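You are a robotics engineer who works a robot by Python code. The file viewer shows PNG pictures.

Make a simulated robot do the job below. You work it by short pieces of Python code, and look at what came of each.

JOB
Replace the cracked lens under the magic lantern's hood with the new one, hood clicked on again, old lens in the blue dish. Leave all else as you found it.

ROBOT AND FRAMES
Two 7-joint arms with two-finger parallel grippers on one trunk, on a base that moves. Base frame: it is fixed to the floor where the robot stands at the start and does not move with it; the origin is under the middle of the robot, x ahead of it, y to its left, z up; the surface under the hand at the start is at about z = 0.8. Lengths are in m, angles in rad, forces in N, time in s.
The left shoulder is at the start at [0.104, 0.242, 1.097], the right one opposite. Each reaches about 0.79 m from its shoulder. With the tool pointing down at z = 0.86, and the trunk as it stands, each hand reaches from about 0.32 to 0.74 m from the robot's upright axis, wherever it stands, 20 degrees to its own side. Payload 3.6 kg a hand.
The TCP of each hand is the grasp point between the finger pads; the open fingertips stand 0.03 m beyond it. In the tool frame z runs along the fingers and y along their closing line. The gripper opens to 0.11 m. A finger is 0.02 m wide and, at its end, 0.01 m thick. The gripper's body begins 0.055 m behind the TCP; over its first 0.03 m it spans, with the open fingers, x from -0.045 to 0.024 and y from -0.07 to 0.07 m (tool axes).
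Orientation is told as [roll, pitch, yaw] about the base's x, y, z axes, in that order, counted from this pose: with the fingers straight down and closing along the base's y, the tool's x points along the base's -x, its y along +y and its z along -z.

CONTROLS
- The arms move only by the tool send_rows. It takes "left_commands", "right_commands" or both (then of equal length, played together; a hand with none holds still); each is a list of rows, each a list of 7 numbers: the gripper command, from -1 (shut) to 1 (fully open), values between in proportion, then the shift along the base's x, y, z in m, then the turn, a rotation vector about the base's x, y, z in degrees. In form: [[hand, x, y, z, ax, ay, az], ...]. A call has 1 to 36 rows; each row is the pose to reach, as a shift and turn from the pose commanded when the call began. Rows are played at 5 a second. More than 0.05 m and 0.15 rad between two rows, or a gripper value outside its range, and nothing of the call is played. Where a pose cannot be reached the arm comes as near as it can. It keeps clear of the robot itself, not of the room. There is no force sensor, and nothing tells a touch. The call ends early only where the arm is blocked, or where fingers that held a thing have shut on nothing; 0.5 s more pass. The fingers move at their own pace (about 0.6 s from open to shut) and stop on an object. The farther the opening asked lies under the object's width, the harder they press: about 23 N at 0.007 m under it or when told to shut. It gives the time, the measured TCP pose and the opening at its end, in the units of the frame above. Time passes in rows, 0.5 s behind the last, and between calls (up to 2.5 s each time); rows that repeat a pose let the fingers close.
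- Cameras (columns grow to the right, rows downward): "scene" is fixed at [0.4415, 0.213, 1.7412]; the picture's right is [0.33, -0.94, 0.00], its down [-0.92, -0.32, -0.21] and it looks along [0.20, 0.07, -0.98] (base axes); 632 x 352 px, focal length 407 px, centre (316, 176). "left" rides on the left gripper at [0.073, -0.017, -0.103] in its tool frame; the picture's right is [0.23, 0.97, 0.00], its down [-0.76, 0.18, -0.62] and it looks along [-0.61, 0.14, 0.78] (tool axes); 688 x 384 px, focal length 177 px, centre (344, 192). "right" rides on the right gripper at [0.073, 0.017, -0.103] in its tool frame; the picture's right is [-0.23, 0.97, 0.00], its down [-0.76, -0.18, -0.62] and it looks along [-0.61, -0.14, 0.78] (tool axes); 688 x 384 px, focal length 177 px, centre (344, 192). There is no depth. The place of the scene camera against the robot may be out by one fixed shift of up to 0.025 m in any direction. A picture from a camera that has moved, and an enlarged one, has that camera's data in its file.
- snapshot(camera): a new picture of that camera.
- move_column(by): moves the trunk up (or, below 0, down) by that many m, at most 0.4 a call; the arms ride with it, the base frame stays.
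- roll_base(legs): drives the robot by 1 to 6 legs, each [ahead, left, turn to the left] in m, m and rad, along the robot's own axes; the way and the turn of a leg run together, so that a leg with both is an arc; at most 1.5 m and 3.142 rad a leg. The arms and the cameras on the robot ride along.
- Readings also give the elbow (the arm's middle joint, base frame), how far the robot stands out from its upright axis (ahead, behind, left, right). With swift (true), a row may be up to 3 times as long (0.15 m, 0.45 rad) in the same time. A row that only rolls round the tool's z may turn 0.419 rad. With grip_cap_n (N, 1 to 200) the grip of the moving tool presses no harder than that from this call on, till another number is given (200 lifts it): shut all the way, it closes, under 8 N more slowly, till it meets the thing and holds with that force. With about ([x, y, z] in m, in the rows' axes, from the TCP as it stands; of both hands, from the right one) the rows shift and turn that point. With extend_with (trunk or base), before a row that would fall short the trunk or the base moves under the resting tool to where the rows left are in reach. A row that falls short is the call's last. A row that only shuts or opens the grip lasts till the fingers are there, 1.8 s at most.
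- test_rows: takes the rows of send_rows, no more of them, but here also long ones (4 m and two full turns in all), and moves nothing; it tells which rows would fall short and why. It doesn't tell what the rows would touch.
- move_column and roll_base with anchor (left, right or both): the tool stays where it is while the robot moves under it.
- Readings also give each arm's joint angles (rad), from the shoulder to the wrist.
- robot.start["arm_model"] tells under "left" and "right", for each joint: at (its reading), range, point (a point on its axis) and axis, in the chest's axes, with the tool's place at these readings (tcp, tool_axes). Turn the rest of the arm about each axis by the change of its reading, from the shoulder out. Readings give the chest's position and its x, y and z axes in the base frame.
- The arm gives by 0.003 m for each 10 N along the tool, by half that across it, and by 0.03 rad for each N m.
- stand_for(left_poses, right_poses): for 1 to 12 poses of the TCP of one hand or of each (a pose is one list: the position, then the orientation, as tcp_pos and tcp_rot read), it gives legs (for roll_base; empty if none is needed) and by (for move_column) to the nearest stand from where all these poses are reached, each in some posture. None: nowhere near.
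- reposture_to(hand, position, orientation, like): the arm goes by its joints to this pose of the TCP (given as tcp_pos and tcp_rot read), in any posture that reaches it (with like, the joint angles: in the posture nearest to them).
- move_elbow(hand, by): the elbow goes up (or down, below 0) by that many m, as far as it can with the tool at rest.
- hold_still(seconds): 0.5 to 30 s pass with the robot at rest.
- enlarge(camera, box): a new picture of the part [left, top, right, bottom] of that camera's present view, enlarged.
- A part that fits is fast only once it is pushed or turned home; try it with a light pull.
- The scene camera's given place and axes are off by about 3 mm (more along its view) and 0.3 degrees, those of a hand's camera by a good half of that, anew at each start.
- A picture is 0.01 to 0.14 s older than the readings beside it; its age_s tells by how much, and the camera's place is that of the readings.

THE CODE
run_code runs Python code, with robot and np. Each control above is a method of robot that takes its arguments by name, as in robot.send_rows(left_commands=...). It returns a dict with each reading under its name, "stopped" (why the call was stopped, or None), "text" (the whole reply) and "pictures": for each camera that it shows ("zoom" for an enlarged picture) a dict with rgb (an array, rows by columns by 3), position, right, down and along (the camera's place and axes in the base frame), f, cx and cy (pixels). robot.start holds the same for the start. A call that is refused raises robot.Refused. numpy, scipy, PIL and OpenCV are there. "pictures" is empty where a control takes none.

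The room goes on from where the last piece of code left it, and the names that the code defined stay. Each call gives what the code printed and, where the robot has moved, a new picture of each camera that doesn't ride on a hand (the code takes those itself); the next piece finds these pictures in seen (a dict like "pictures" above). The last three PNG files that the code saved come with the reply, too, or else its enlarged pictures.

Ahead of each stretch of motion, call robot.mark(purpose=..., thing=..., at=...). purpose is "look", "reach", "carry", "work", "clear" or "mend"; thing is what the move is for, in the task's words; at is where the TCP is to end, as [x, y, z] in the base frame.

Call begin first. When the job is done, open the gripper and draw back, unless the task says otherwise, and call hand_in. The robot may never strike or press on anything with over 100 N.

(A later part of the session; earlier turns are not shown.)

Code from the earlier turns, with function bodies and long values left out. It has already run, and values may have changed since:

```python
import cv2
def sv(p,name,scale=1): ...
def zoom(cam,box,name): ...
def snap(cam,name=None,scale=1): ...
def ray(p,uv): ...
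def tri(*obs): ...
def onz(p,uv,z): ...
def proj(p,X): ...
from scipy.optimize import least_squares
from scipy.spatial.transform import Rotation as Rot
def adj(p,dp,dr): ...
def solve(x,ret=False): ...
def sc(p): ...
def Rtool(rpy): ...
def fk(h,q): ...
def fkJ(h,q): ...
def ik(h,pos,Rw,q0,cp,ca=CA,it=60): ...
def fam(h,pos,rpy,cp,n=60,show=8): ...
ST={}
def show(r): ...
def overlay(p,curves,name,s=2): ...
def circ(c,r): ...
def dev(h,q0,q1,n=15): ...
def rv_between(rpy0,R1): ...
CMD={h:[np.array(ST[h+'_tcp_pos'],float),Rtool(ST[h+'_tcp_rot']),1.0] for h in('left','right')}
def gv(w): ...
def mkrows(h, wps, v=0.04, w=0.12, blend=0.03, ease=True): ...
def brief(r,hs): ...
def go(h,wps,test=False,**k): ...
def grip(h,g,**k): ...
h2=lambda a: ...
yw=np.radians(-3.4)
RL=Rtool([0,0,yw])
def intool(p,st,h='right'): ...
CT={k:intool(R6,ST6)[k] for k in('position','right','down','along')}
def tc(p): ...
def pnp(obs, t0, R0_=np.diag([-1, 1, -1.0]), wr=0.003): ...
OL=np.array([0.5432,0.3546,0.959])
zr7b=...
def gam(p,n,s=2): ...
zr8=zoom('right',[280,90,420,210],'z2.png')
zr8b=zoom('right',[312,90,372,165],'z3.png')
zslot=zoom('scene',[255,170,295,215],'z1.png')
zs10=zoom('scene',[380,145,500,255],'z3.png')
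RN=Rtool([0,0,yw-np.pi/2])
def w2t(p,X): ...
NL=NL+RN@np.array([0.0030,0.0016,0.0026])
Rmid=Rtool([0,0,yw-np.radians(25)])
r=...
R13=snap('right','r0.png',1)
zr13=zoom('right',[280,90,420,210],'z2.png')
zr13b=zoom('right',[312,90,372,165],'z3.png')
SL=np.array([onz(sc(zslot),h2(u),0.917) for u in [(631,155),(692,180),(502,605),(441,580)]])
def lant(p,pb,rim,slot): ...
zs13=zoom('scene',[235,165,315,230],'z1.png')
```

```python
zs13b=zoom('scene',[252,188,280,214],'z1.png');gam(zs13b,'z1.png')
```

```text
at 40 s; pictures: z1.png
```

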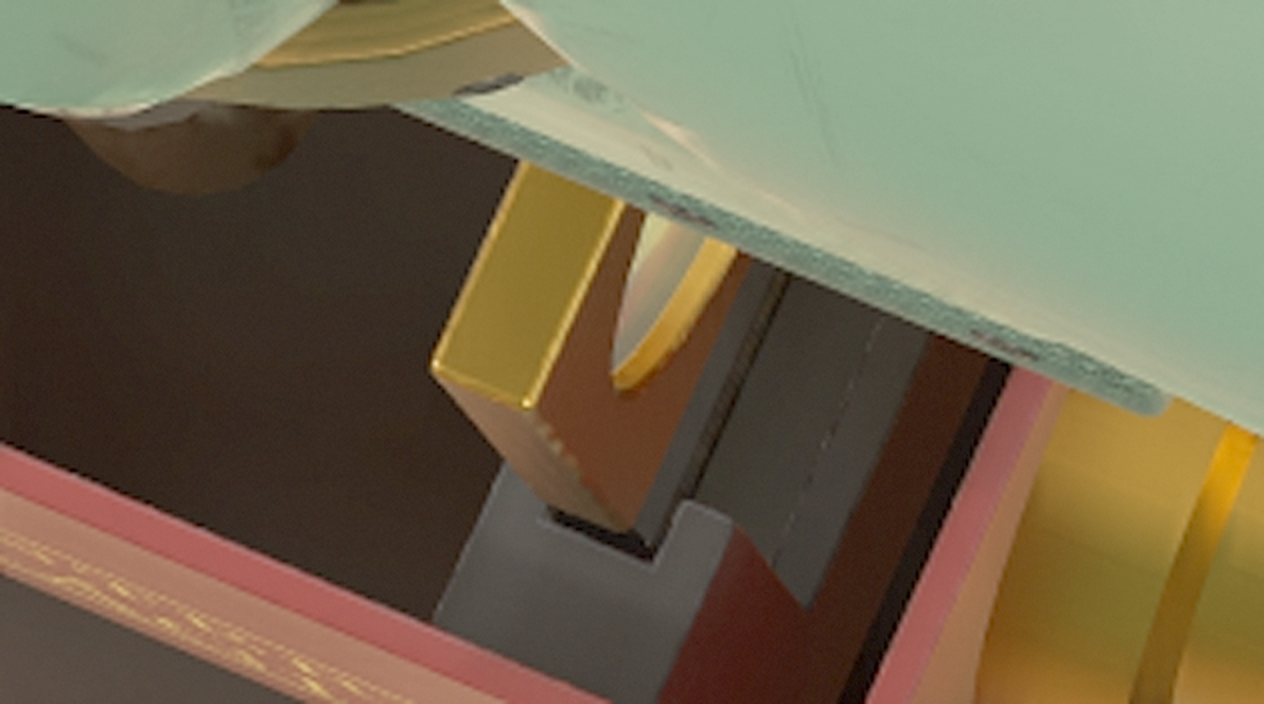

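```python
S=sc(zs13b)
a=[tri((S,h2(u)),(zr13b,h2(v))) for u,v in (((653,566),(607,156)),((545,520),(693,135)),((630,536),(613,188)),((537,498),(688,171)),((529,413),(581,391)),((428,371),(679,367)))]
for t in a:print(t)
X=np.array([t[0] for t in a]);Rz=Rot.from_euler('z',yw).as_matrix()
print('bottom - slot',Rz.T@(X[2:4].mean(0)-X[:2].mean(0)),'shoulder - slot',Rz.T@(X[4:].mean(0)-X[:2].mean(0)))
```

```text
(array([0.5119, 0.3527, 0.912 ]), array([0.0005, 0.0005]))
(array([0.5128, 0.362 , 0.9099]), array([0.0007, 0.0007]))
(array([0.5127, 0.3535, 0.923 ]), array([0.0006, 0.0006]))
(array([0.5133, 0.3612, 0.9222]), array([0.0009, 0.0009]))
(array([0.513 , 0.3533, 0.9842]), array([0.0006, 0.0006]))
(array([0.5136, 0.361 , 0.9837]), array([0.0007, 0.0007]))
bottom - slot [0.0006 0.     0.0117] shoulder - slot [ 0.0009 -0.0002  0.073 ]
at 40 s; pictures: none, as the robot has not moved
```

```python
IN=OL+[-0.0007,0.0001,0]
robot.mark(purpose='work',thing='new lens',at=list(map(float,IN)))
rows=[[-1,-0.0007,0.0001,z,0,0,0] for z in (-0.002,-0.005,-0.008,-0.011,-0.013)]
r=robot.send_rows(right_commands=rows);CMD['right'][0]=IN+[0,0,0.053];brief(r,['right'])
zr14b=zoom('right',[312,90,372,165],'z3.png');gam(zr14b,'z3.png');print(zr14b['position'])
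zs14b=zoom('scene',[252,188,280,214],'z1.png');gam(zs14b,'z1.png')
```

```text
right t 41.5 pos [0.5418 0.3538 1.0132] cmd [0.5425 0.3547 1.012 ] rot [0.002, -0.003, -0.06] roterr [ 0.1  -0.18 -0.04] w 0.0075 
   q [1.934, -0.169, -1.74, 1.299, -1.845, 1.719, -2.176] elbow [0.4732, 0.0719, 1.2347] chest [0.1564, 0.2356, 1.1808]
[0.4704 0.3762 1.116 ]
at 41 s; pictures: scene, z3.png, z1.png
```

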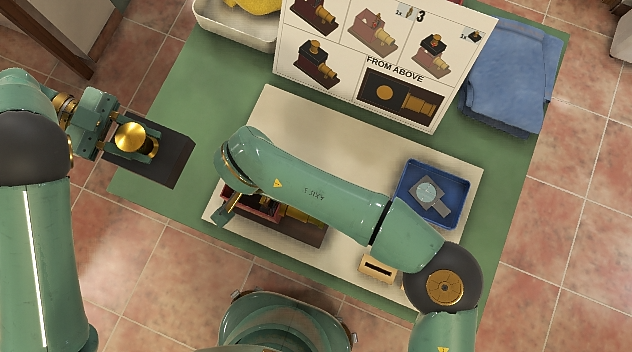

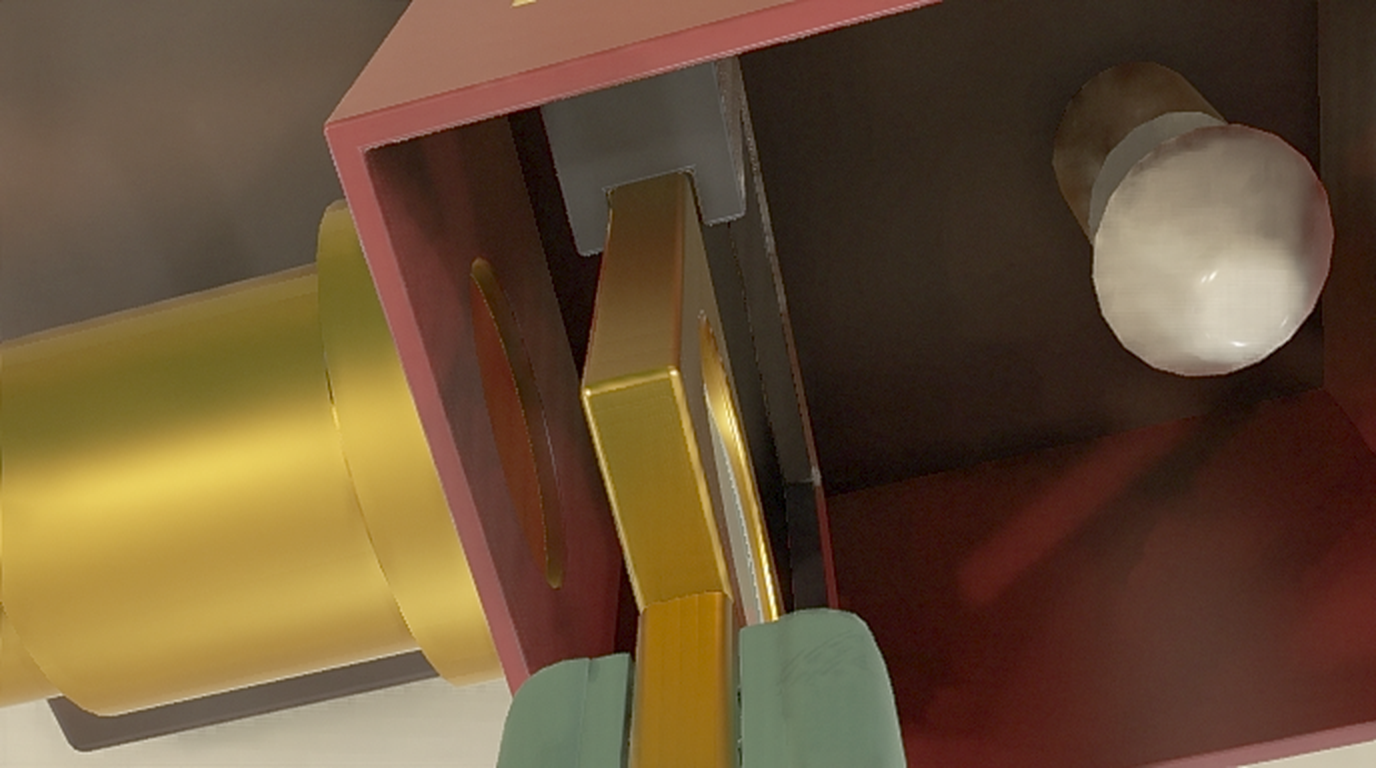

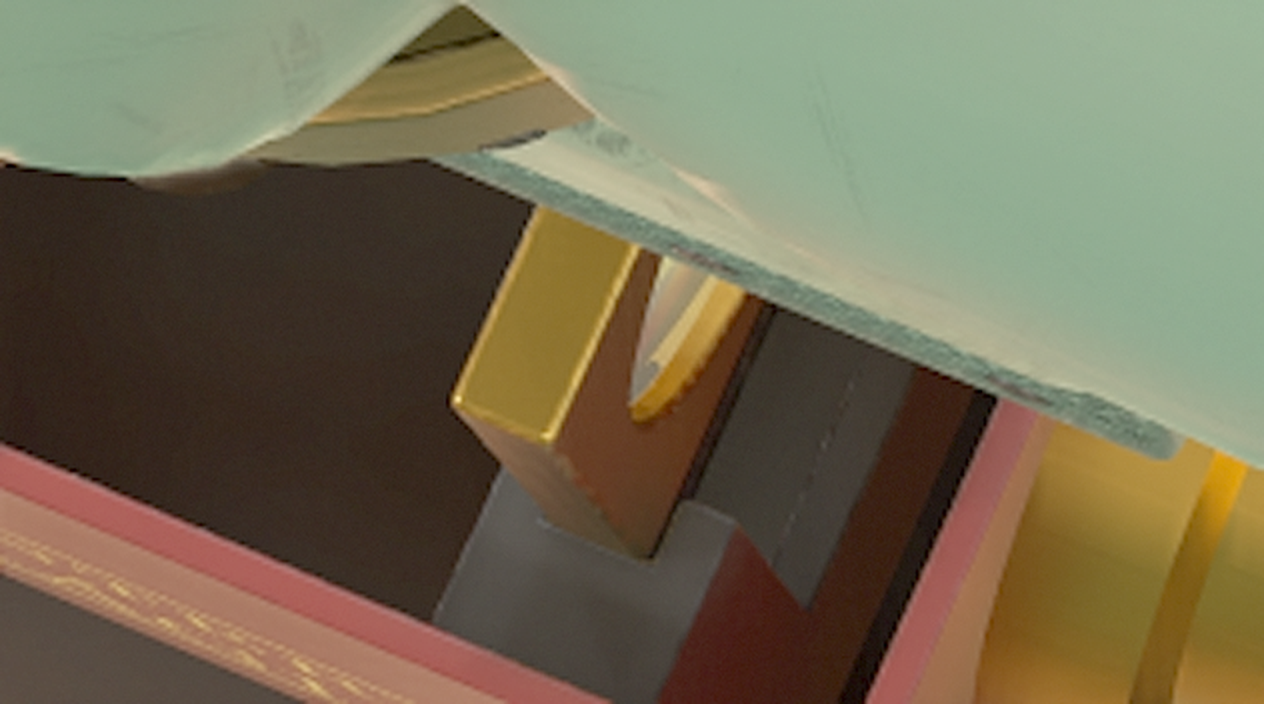

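```python
zr14=zoom('right',[280,90,420,210],'z2.png');gam(zr14,'z2.png')
def track(p,q,uv,hw=14,sr=60):
    A=cv2.cvtColor(p['rgb'].astype(np.uint8),cv2.COLOR_RGB2LAB);B=cv2.cvtColor(q['rgb'].astype(np.uint8),cv2.COLOR_RGB2LAB);u,v=int(round(uv[0])),int(round(uv[1]))
    T=A[v-hw:v+hw+1,u-hw:u+hw+1];x0,y0=max(0,u-sr),max(0,v-sr);Rr=cv2.matchTemplate(B[y0:v+sr,x0:u+sr],T,cv2.TM_CCOEFF_NORMED)
    _,m,_,(x,y)=cv2.minMaxLoc(Rr)
    sub=lambda a,b,c:0.5*(a-c)/(a-2*b+c)
    return np.array([x0+x+hw+sub(*Rr[y,x-1:x+2])+uv[0]-u,y0+y+hw+sub(*Rr[y-1:y+2,x])+uv[1]-v]),m
rim=[track(zr13,zr14,h2(u)) for u in [(420,58),(1169,407)]];print(rim)
print(lant(zr14,zr14b,[2*r_[0] for r_ in rim],[(605,190),(695,168)]))
```

```text
[(array([204.9734,  38.9377], dtype=float32), 0.9518291354179382), (array([591.5122, 219.4137], dtype=float32), 0.875164806842804)]
(array([-0.0003, -0.0009,  0.0981]), array([-0.0253, -0.0115,  0.1348]), array([ 0.9,  1.8,  2.4, -3.3, -0.8,  0.5, -2.3,  0.5, -0.4, -0.2,  2.4]))
at 41 s; pictures: z2.png
```

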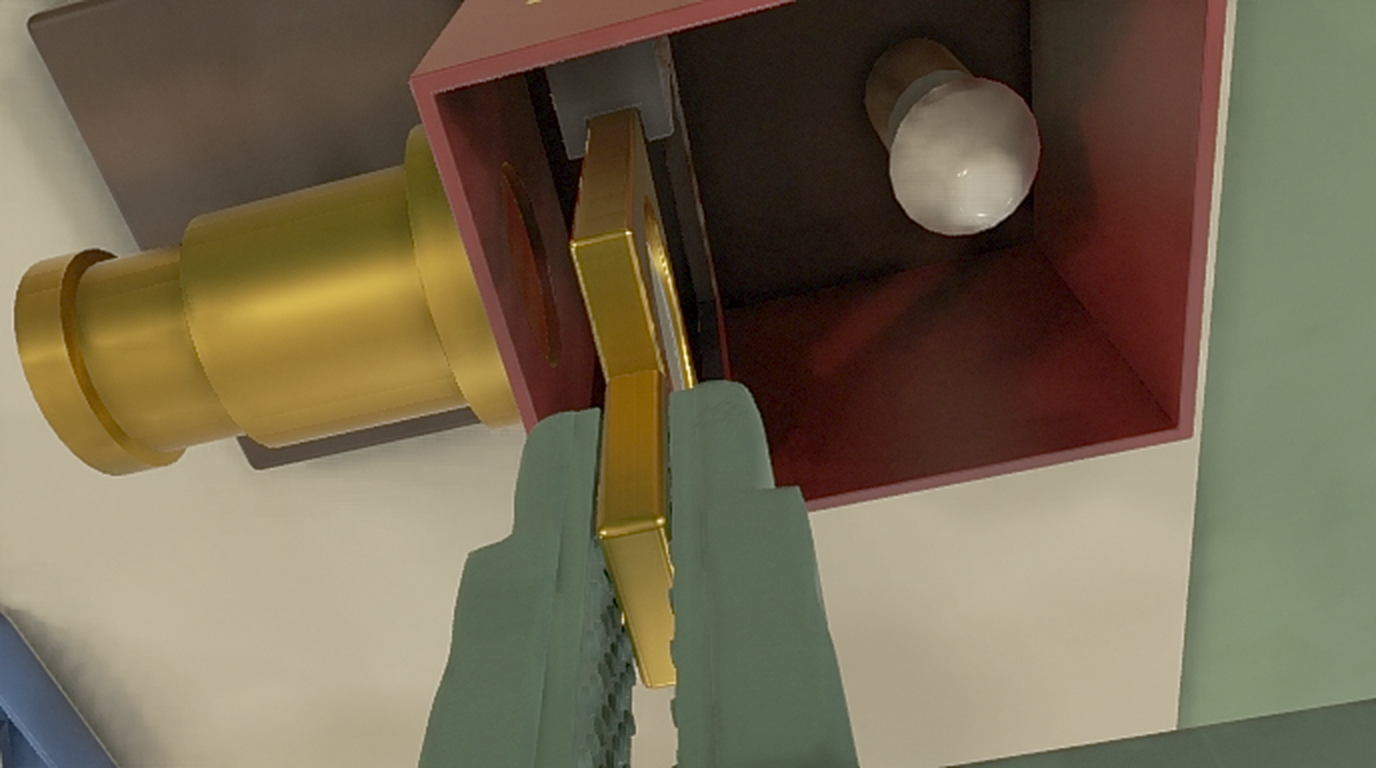

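```python
R14=snap('right')
def relpose(items):
    # items: (pA,pB,uv,z) -> motion of the tool from A to B, in base axes
    ob=[]
    for pA,pB,uv,z,hw,sr in items:
        try:v,m=track(pA,pB,uv,hw,sr)
        except Exception as e:continue
        if m>0.7:ob.append((pB,v,w2t(pA,onz(pA,uv,z))))
    def f(x):
        Rm=Rot.from_rotvec(x[3:]).as_matrix()
        return np.concatenate([(proj(tc(p),Rm.T@(X-x[:3]))-v) for p,v,X in ob])
    s=least_squares(f,np.zeros(6),loss='soft_l1',f_scale=0.5);return RL@s.x[:3],np.degrees(RL@s.x[3:]),np.round(s.fun,1)
it=[(zr13,zr14,h2(u),z,8,40) for u,z in (((420,58),.9285),((441,74),.9285),((1169,407),.9285),((264,448),.827),((50,22),.827))]
it+=[(zr13b,zr14b,h2(u),z,8,40) for u,z in (((341,93),.9285),((378,116),.9285),((585,220),.917),((741,181),.917))]
it+=[(R13,R14,u,z,5,22) for u,z in (((431,67),.9285),((86,106),.81),((33,101),.805),((413,45),.827),((195,98),.81),((212,121),.81),((268,224),.836),((538,149),.989),((598,181),1.035))]
print(relpose(it))
print(R13['position'],R14['position'],R13['along'],R14['along'])
```

```text
(array([-0.0008, -0.    , -0.0114]), array([ 0.0238, -0.1286,  0.0145]), array([-0. ,  0.2, -0.1,  0.3,  3.9, -0.5, -0. , -0.2,  0.4,  0.2, -0.1,
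        0.6, -0. , -0.3, -0.5, -0.1,  0.2, -0.2,  1.2,  0.5, -0. , -0.3,
       -0. , -0.3,  0. ,  0.2,  0.1, -0.1, -0.2, -0.2, -1.8,  3.6, -0.5,
       -0.3]))
[0.4699 0.3766 1.1268] [0.4704 0.3762 1.116 ] [ 0.5987 -0.1754 -0.7815] [ 0.6013 -0.1752 -0.7796]
at 41 s; pictures: none, as the robot has not moved
```

```python
zf1=zoom('right',[338,128,362,152],'z1.png');sv(255*(zf1['rgb']/255.)**0.45,'z1.png',2)
zf2=zoom('right',[328,98,350,118],'z2.png');sv(255*(zf2['rgb']/255.)**0.45,'z2.png',2)
C=np.array([onz(sc(zs10),u,0.824) for u in [(214,148),(274,96),(330,155),(271,209)]]);print([np.linalg.norm(C[i]-C[(i+1)%4]) for i in range(4)])
```

```text
[np.float64(0.05844525034647535), np.float64(0.056651841104137936), np.float64(0.058343335384624995), np.float64(0.05765640345934686)]
at 41 s; pictures: z1.png, z2.png
```

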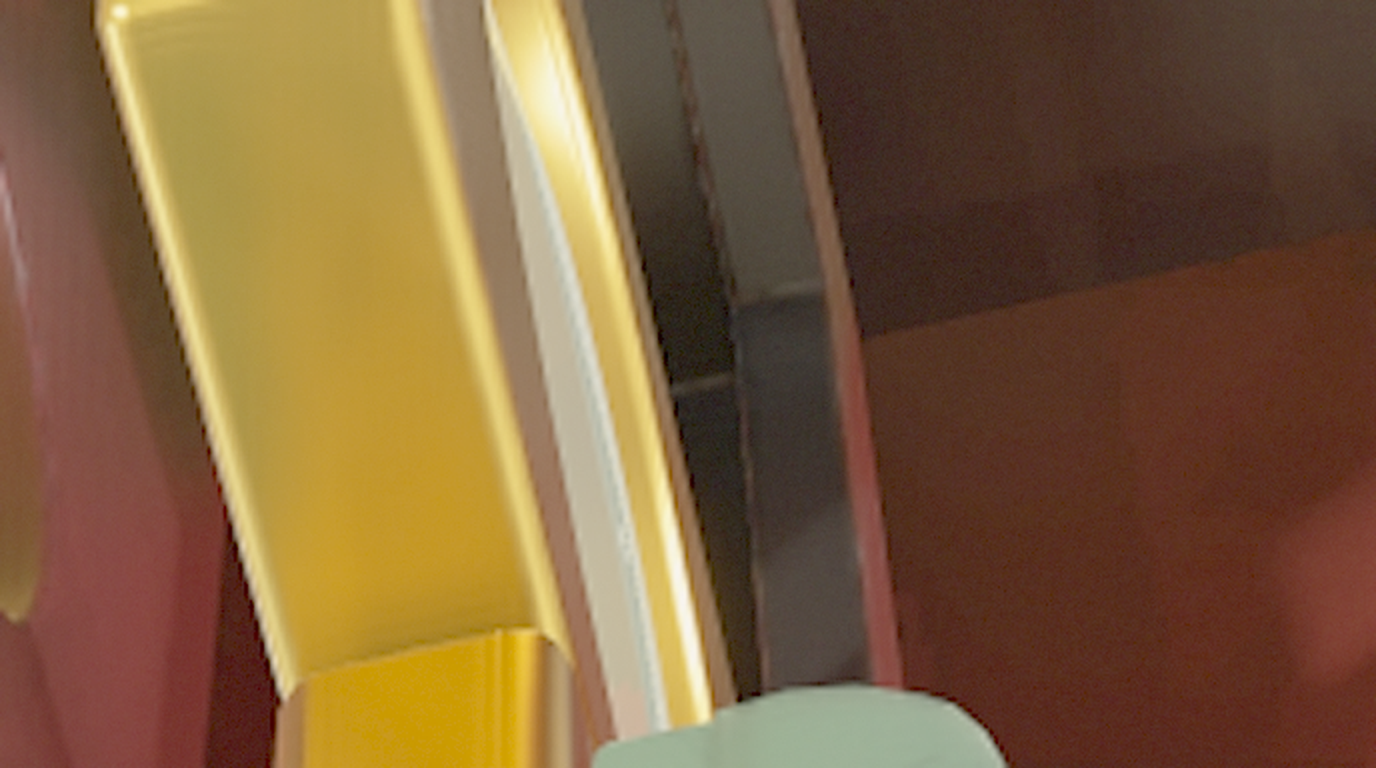

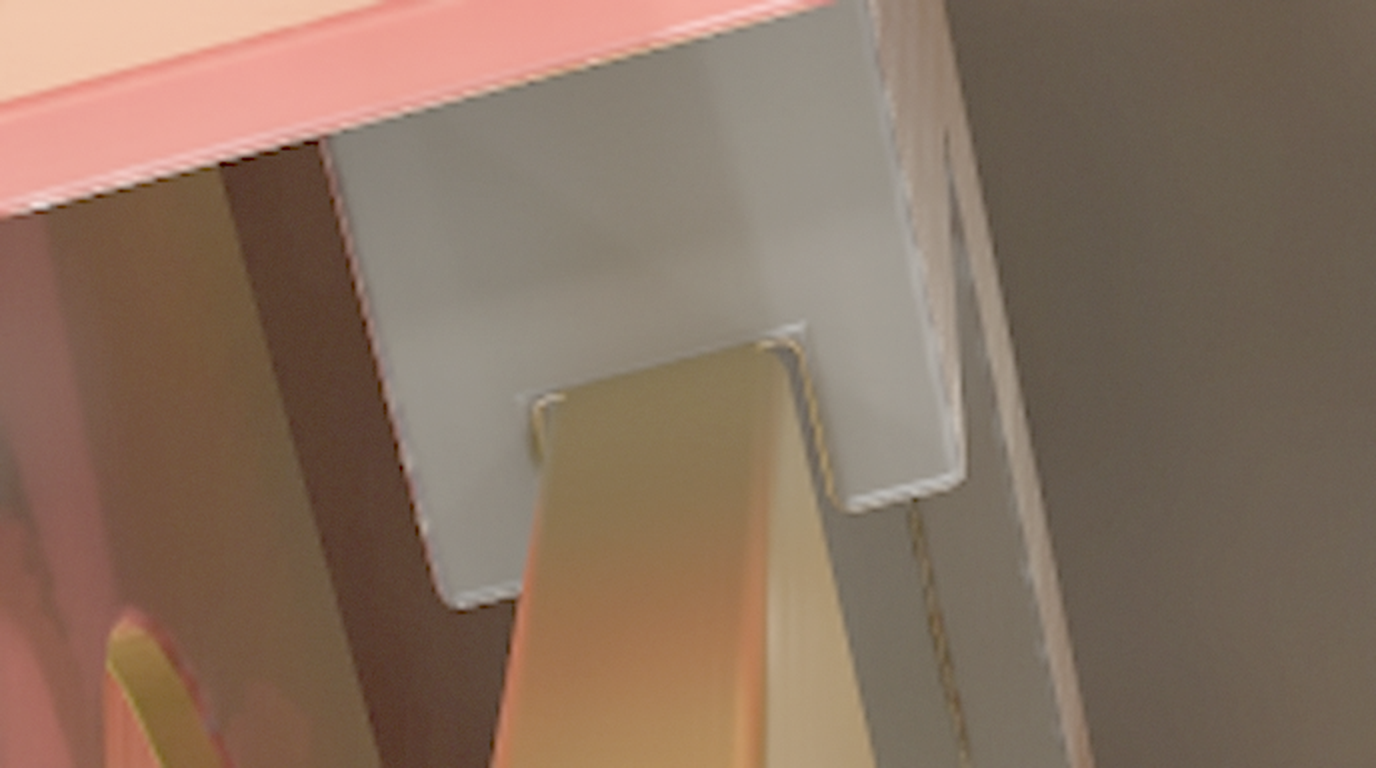

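```python
IN=IN+[0.0004,0,0]
rows=[[-1,0.0004,0,z,0,0,0] for z in (-0.001,-0.004,-0.007)]
r=robot.send_rows(right_commands=rows);CMD['right'][0]=IN+[0,0,0.046];brief(r,['right'])
R15=snap('right');zr15=zoom('right',[280,90,420,210],'z2.png');zr15b=zoom('right',[312,90,372,165],'z3.png');gam(zr15b,'z3.png');print(zr15b['position'],zr15b['along'])
mp={id(zr14):zr15,id(zr14b):zr15b,id(R14):R15}
print(relpose([(a,mp[id(b)],u,z,hw,sr+10) for a,b,u,z,hw,sr in it]))
zf2=zoom('right',[328,98,350,118],'z2.png');sv(255*(zf2['rgb']/255.)**0.45,'z2.png',1)
```

```text
right t 42.3 pos [0.5435 0.3555 1.0044] cmd [0.5429 0.3547 1.005 ] rot [0.003, -0.001, -0.061] roterr [ 0.17 -0.07 -0.09] w 0.0075 
   q [1.918, -0.168, -1.747, 1.302, -1.85, 1.705, -2.166] elbow [0.4749, 0.0756, 1.2314] chest [0.1565, 0.2358, 1.1807]
[0.4701 0.3755 1.1072] [ 0.5981 -0.1746 -0.7822]
(array([-0.0006, -0.0008, -0.0197]), array([ 0.1205, -0.114 , -0.1289]), array([-0. ,  0.2,  0.1,  0.1,  6.2,  7.5,  0.2, -0.6,  0.1,  0.1, -0. ,
       -0.1, -0. , -0.2, -0.3, -0.1, -0. ,  0. , -0.2,  0.2, -0. , -0.3,
        0.4,  0.3,  0.2, -0.1, -3.1,  6.6, -0.8, -0.3]))
at 42 s; pictures: scene, z3.png, z2.png
```

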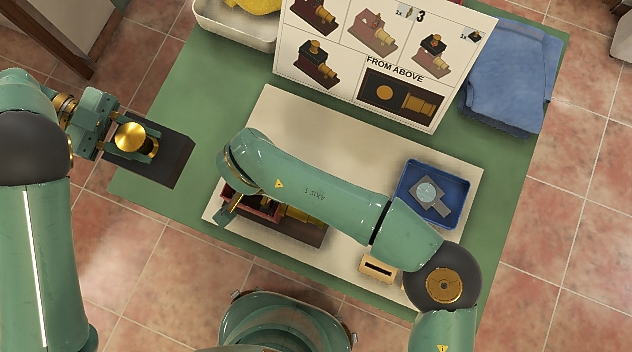

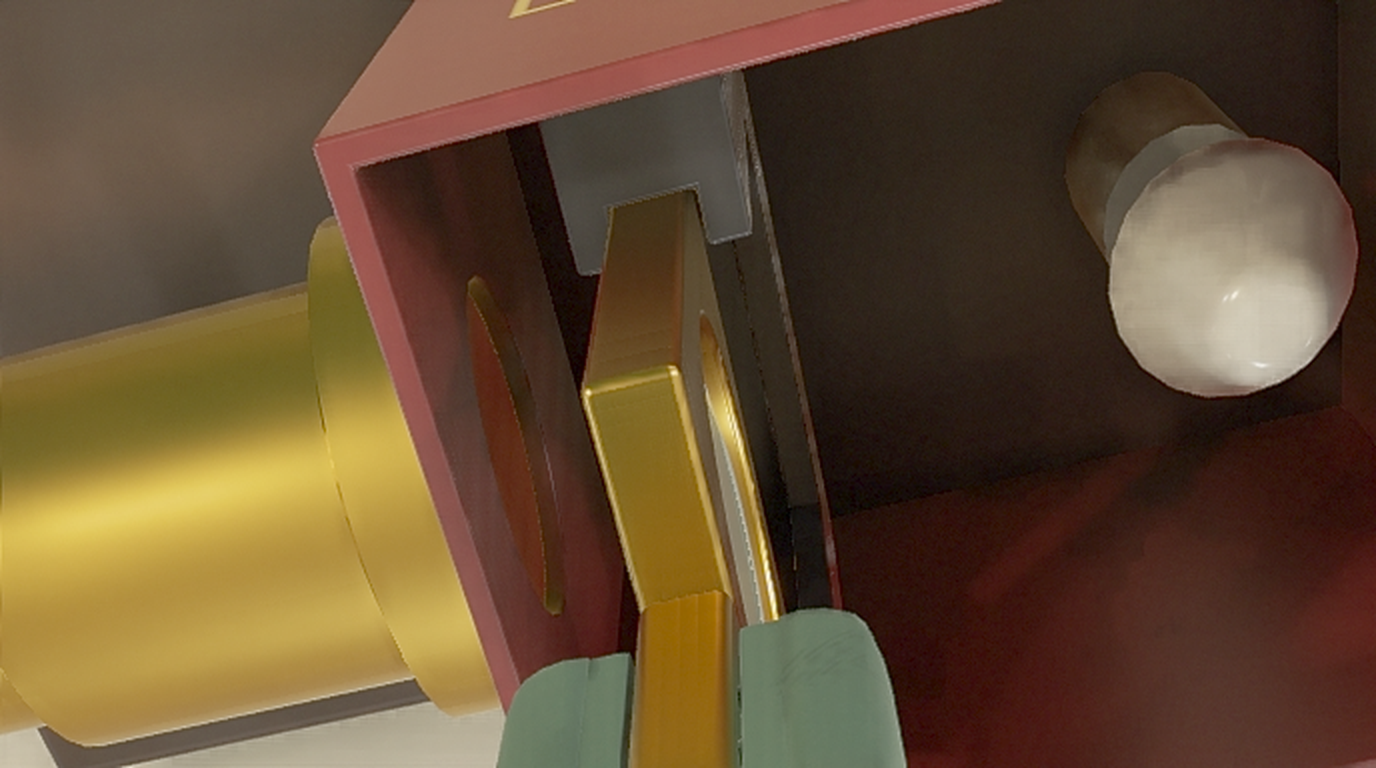

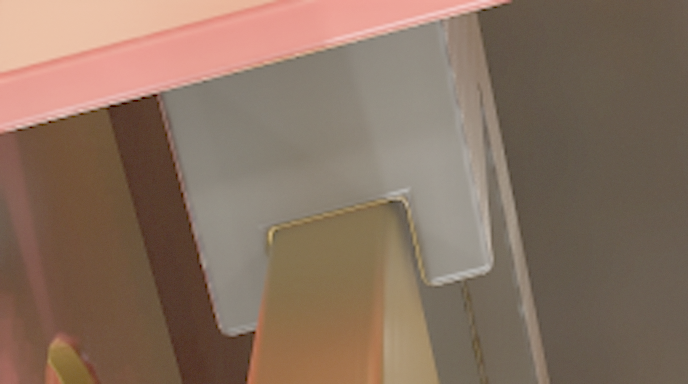

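```python
rows=[[-1,0,0,z,0,0,0] for z in (-0.006,-0.016,-0.027,-0.037,-0.044,-0.048,-0.051)]
r=robot.send_rows(right_commands=rows);CMD['right'][0]=IN+[0,0,-0.005];brief(r,['right'])
zr16=zoom('right',[280,90,420,210],'z2.png');gam(zr16,'z2.png');zr16b=zoom('right',[315,110,375,170],'z3.png');gam(zr16b,'z3.png');print(zr16b['position'],zr7b['position'])
```

```text
right t 43.9 pos [0.5425 0.354  0.9568] cmd [0.5429 0.3547 0.954 ] rot [0.001, -0.003, -0.061] roterr [ 0.05 -0.18 -0.09] w 0.0075 
   q [1.808, -0.175, -1.782, 1.299, -1.927, 1.646, -2.126] elbow [0.4806, 0.0748, 1.1977] chest [0.1563, 0.2357, 1.1813]
[0.4697 0.3761 1.059 ] [0.4685 0.375  1.0609]
at 44 s; pictures: scene, z2.png, z3.png
```

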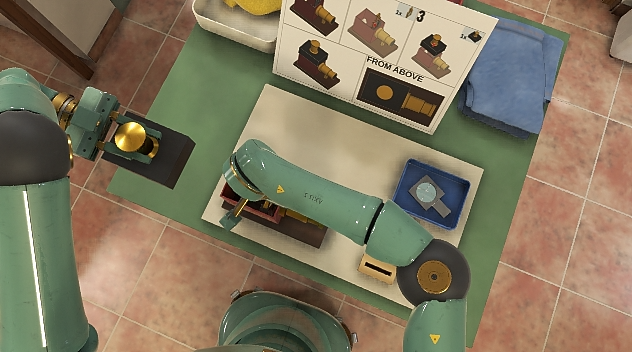

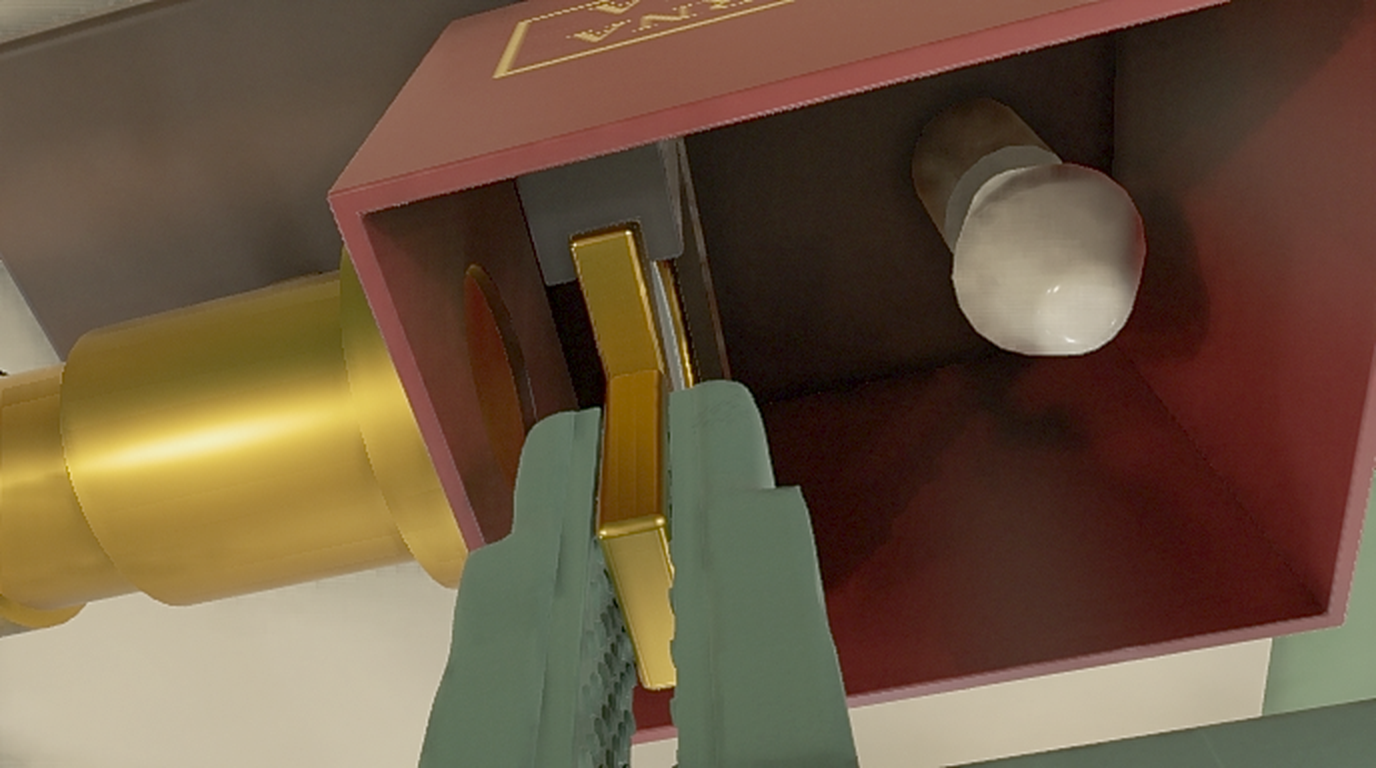

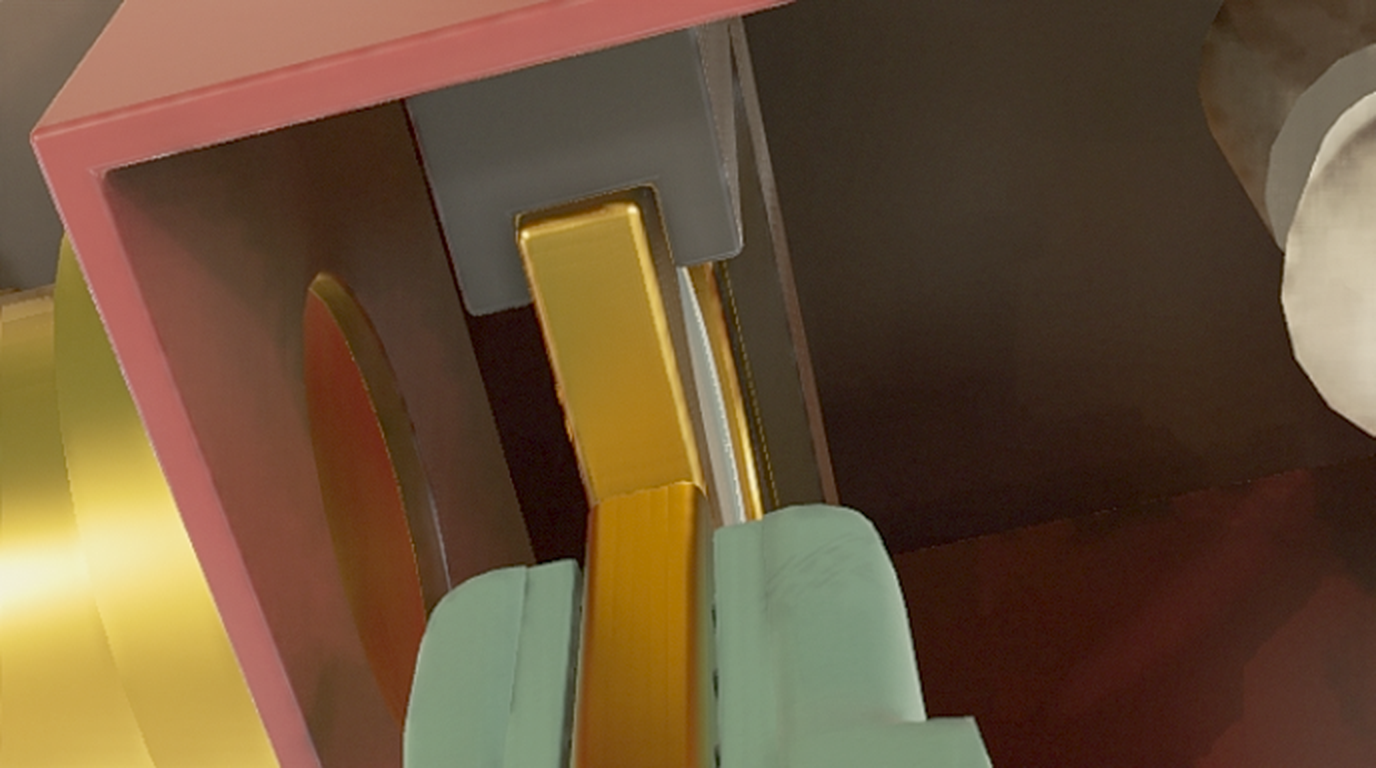

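```python
r=robot.send_rows(right_commands=[[-1,0,0,-0.003,0,0,0]]);CMD['right'][0]=IN+[0,0,-0.008];brief(r,['right'])
zr17=zoom('right',[280,90,420,210],'z1.png')
F=[(329,195),(1342,623),(494,76),(572,245),(634,230),(602,533),(664,520)]
print([np.round(track(zr16,zr17,h2(u),8,25)[0]-h2(u),1) for u in F])
r=robot.send_rows(right_commands=[[-1,0,0,0.006,0,0,0]]);CMD['right'][0]=IN+[0,0,-0.002]
r=robot.send_rows(right_commands=[[-1,0,0,z,0,0,0] for z in (0.0003,0.001,0.003,0.005)],grip_cap_n=1.5);CMD['right'][0]=IN+[0,0,0.003];brief(r,['right'])
zr18=zoom('right',[280,90,420,210],'z2.png');gam(zr18,'z2.png');zr18b=zoom('right',[315,110,375,170],'z3.png');gam(zr18b,'z3.png')
print([np.round(track(zr16,zr18,h2(u),8,40)[0]-h2(u),1) for u in F])
```

```text
right t 44.3 pos [0.5425 0.354  0.9568] cmd [0.5429 0.3547 0.951 ] rot [0.002, -0.006, -0.061] roterr [ 0.09 -0.35 -0.09] w 0.0075 
   q [1.808, -0.176, -1.782, 1.295, -1.927, 1.646, -2.128] elbow [0.4806, 0.0748, 1.1977] chest [0.1573, 0.2363, 1.1817]
[array([-0. ,  0.1]), array([-0., -0.]), array([0.1, 0.1]), array([-0.,  0.]), array([-0.,  0.]), array([ 0., -0.]), array([ 0., -0.])]
right t 46.1 pos [0.5419 0.3546 0.9627] cmd [0.5429 0.3547 0.962 ] rot [-0.002, 0.002, -0.062] roterr [-0.11  0.12 -0.15] w 0.0077 
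   q [1.82, -0.176, -1.777, 1.295, -1.915, 1.658, -2.135] elbow [0.4737, 0.0774, 1.2042] chest [0.1571, 0.2361, 1.1815]
[array([ 6.8, -2.2]), array([-8.7, -6.8]), array([3.1, 1. ]), array([1. , 2.9]), array([1.2, 2.7]), array([-0. , -1.7]), array([-0. , -1.8])]
at 46 s; pictures: scene, z1.png, z2.png, z3.png
```

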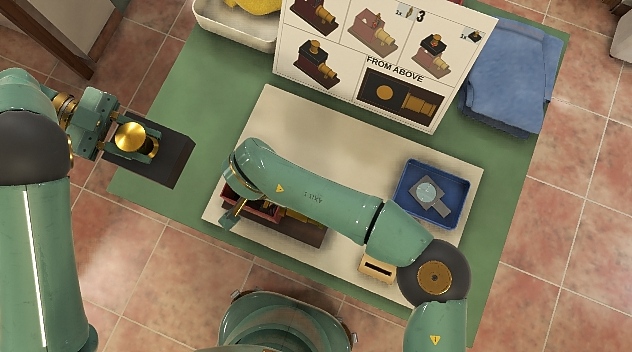

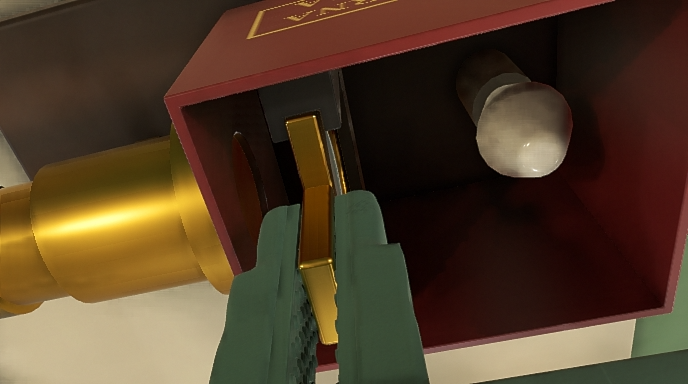

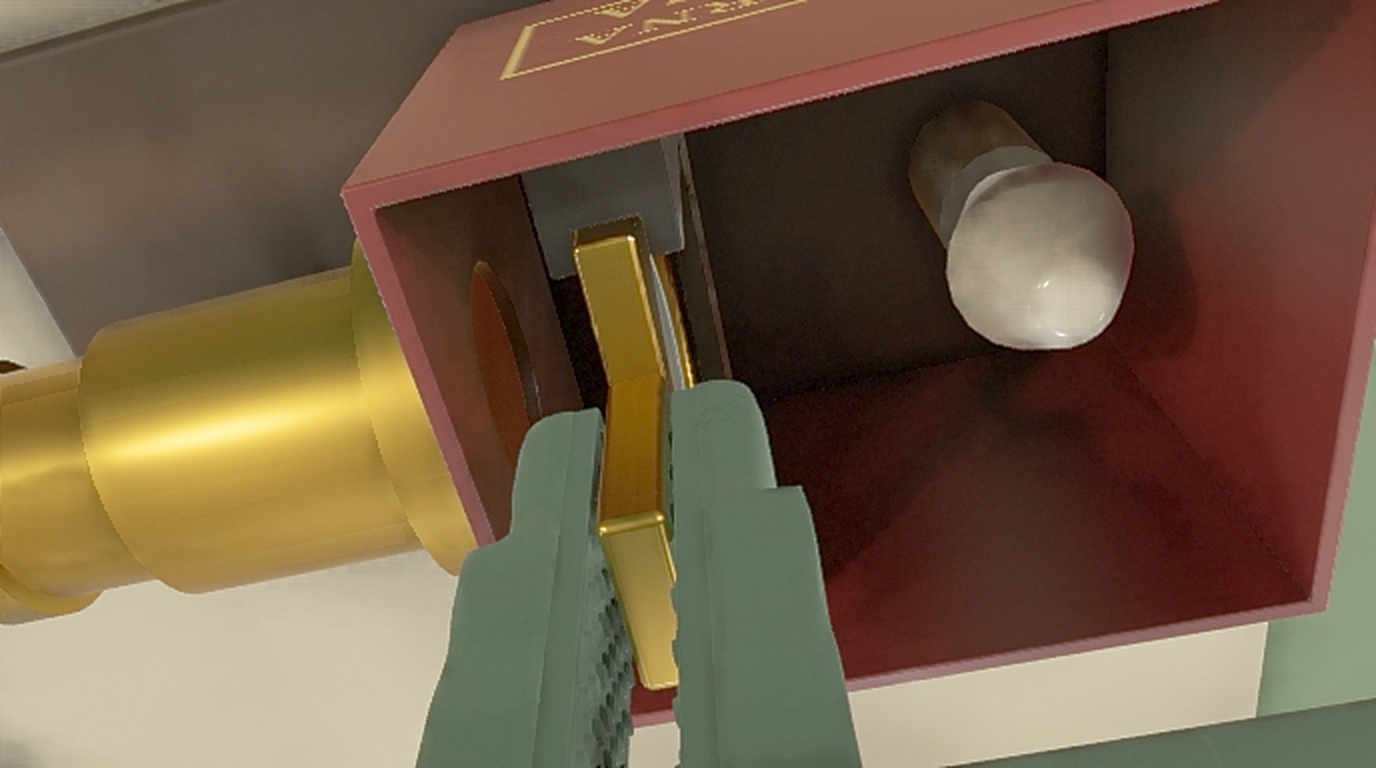

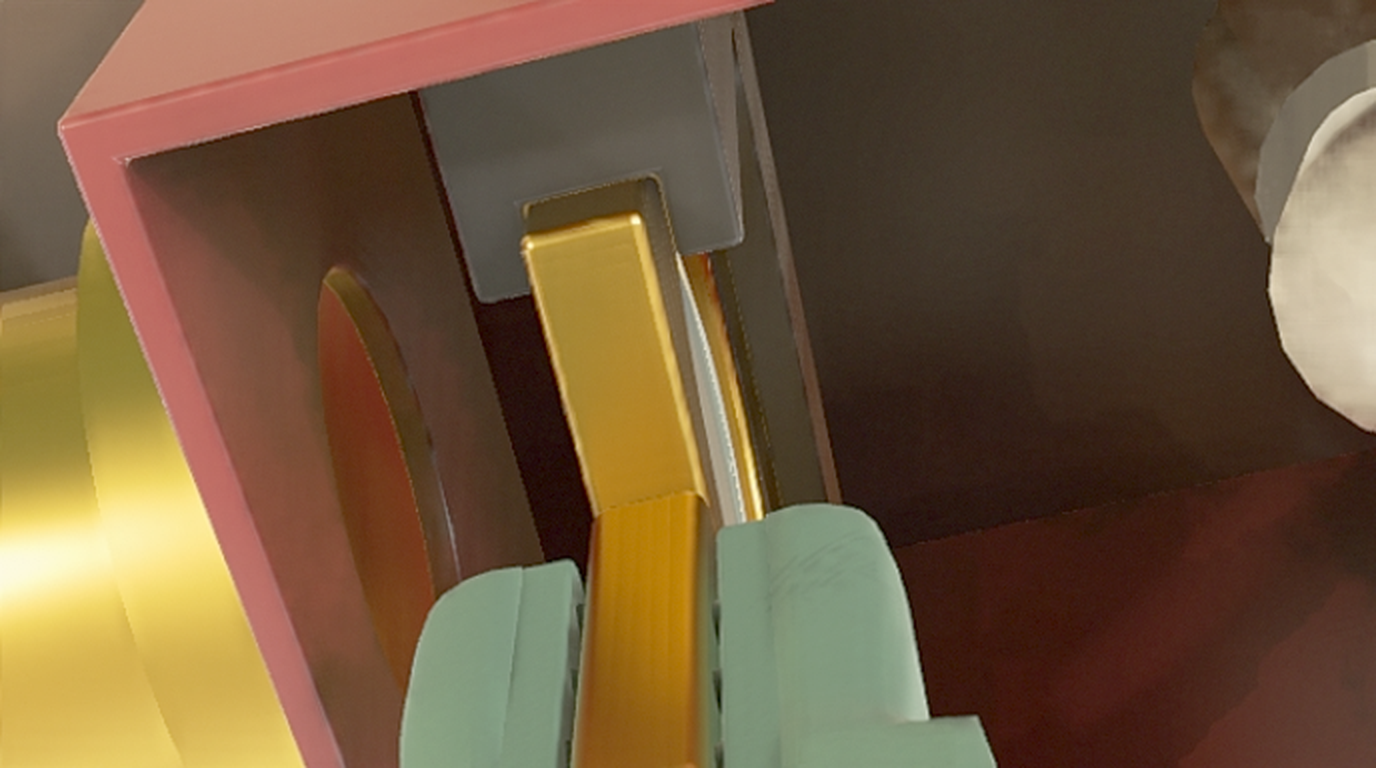

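```python
def shift(pa,pb,feats):
    ob=[]
    for p,q,u,z in feats:
        v,m=track(p,q,h2(u),7,30);ob.append((q,v,onz(tc(p),h2(u),z)))
    f=lambda x:np.concatenate([proj(tc(q),X+x)-v for q,v,X in ob])
    s=least_squares(f,np.zeros(3),loss='soft_l1');return s.x,np.round(s.fun,1)
def cmp(q,qb):
    a=shift(0,0,[(zr16,q,(329,195),.03),(zr16,q,(1342,623),.03),(zr16b,qb,(30,133),.03),(zr16b,qb,(470,312),.0415),(zr16b,qb,(742,252),.0415)])
    b=shift(0,0,[(zr16,q,(604,533),.003),(zr16,q,(660,522),.003),(zr16,q,(652,686),.003),(zr16b,qb,(528,240),.040),(zr16b,qb,(633,212),.040),(zr16b,qb,(596,502),.040),(zr16b,qb,(696,484),.040)])
    print('lantern',a);print('lens',b);print('lens rel. lantern (tool axes, z down)',b[0]-a[0])
cmp(zr18,zr18b)
zs18b=zoom('scene',[252,188,280,214],'z1.png');gam(zs18b,'z1.png')
```

```text
lantern (array([-0.0011, -0.    ,  0.0051]), array([-0.2,  0.2,  0. , -0.7, -0.4,  1. ,  0.2, -0.3,  0.3, -0.4]))
lens (array([-0.0013, -0.0001,  0.0016]), array([ 1. ,  2.5,  0.6,  2.7,  0.5, -0.4, -0. ,  0.4, -0.5,  0.3, -0.1,
       -3.2, -0.5, -1.1]))
lens rel. lantern (tool axes, z down) [-0.0002 -0.0001 -0.0035]
at 46 s; pictures: z1.png
```

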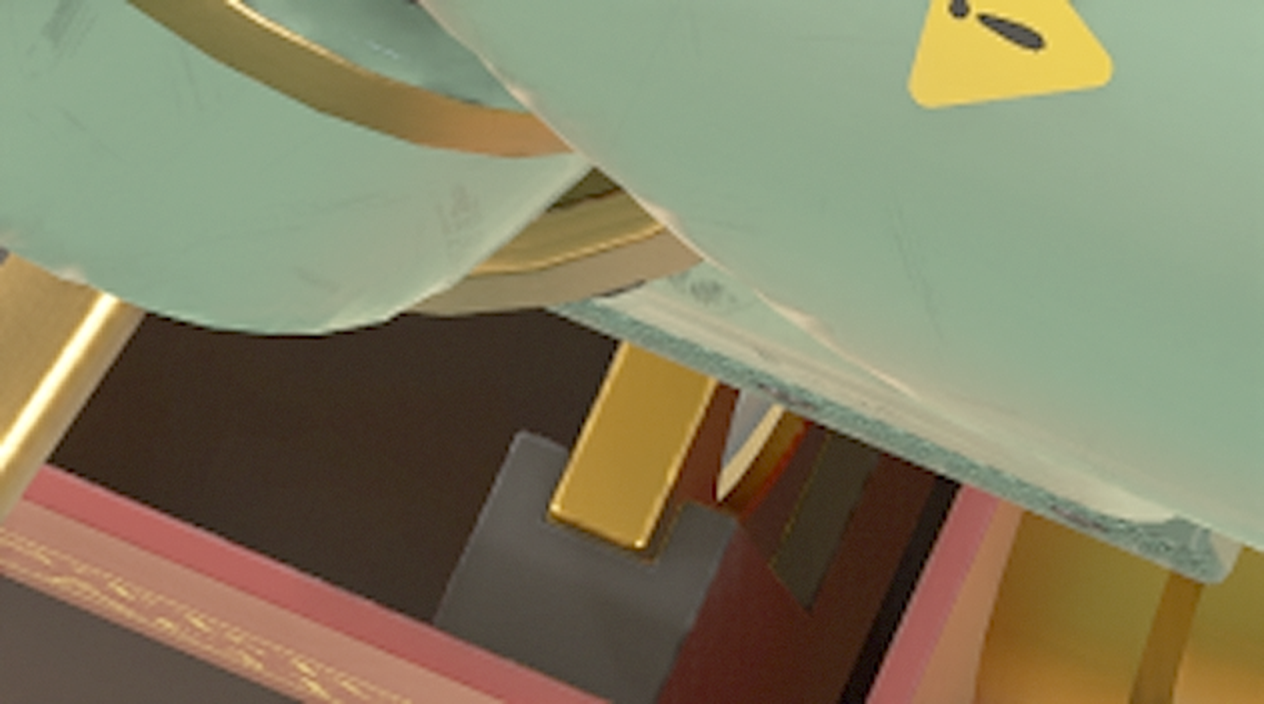

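```python
IN=IN+[-0.0007,0,0]
robot.mark(purpose='work',thing='new lens',at=list(map(float,IN)))
z0=CMD['right'][0][2]
rows=[[-1,0,0,0.002,0,0,0]]+[[-1,-0.0007,0,float(z-z0),0,0,0] for z in (0.974,0.984,0.986,0.978,0.968,0.960,0.955,0.951,0.9495)]
r=robot.send_rows(right_commands=rows,grip_cap_n=200);CMD['right'][0]=np.array([IN[0],IN[1],0.9495]);brief(r,['right'])
zr19=zoom('right',[280,90,420,210],'z2.png');gam(zr19,'z2.png',1);zr19b=zoom('right',[315,110,375,170],'z3.png');gam(zr19b,'z3.png')
cmp(zr19,zr19b)
zs19b=zoom('scene',[252,188,280,214],'z1.png');gam(zs19b,'z1.png',1)
```

```text
right t 48.4 pos [0.542  0.3549 0.9568] cmd [0.5422 0.3547 0.9495] rot [0.002, 0.003, -0.062] roterr [ 0.12  0.16 -0.15] w 0.0076 
   q [1.81, -0.178, -1.787, 1.286, -1.909, 1.642, -2.133] elbow [0.4767, 0.0749, 1.1972] chest [0.1567, 0.2373, 1.1833]
lantern (array([-0.0003, -0.    ,  0.0002]), array([-0.2, -0. , -0.7,  0.4, -0.4,  0.3,  0.5, -0.3,  0.4, -0.1]))
lens (array([-0.0011, -0.0002,  0.0014]), array([ 0.6,  1.7,  0.3,  1.7,  0.2, -0.3,  0.2,  0.5, -0.1,  0.2, -0.1,
       -1.2, -0.7, -1.5]))
lens rel. lantern (tool axes, z down) [-0.0008 -0.0001  0.0011]
at 48 s; pictures: scene, z2.png, z3.png, z1.png
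```

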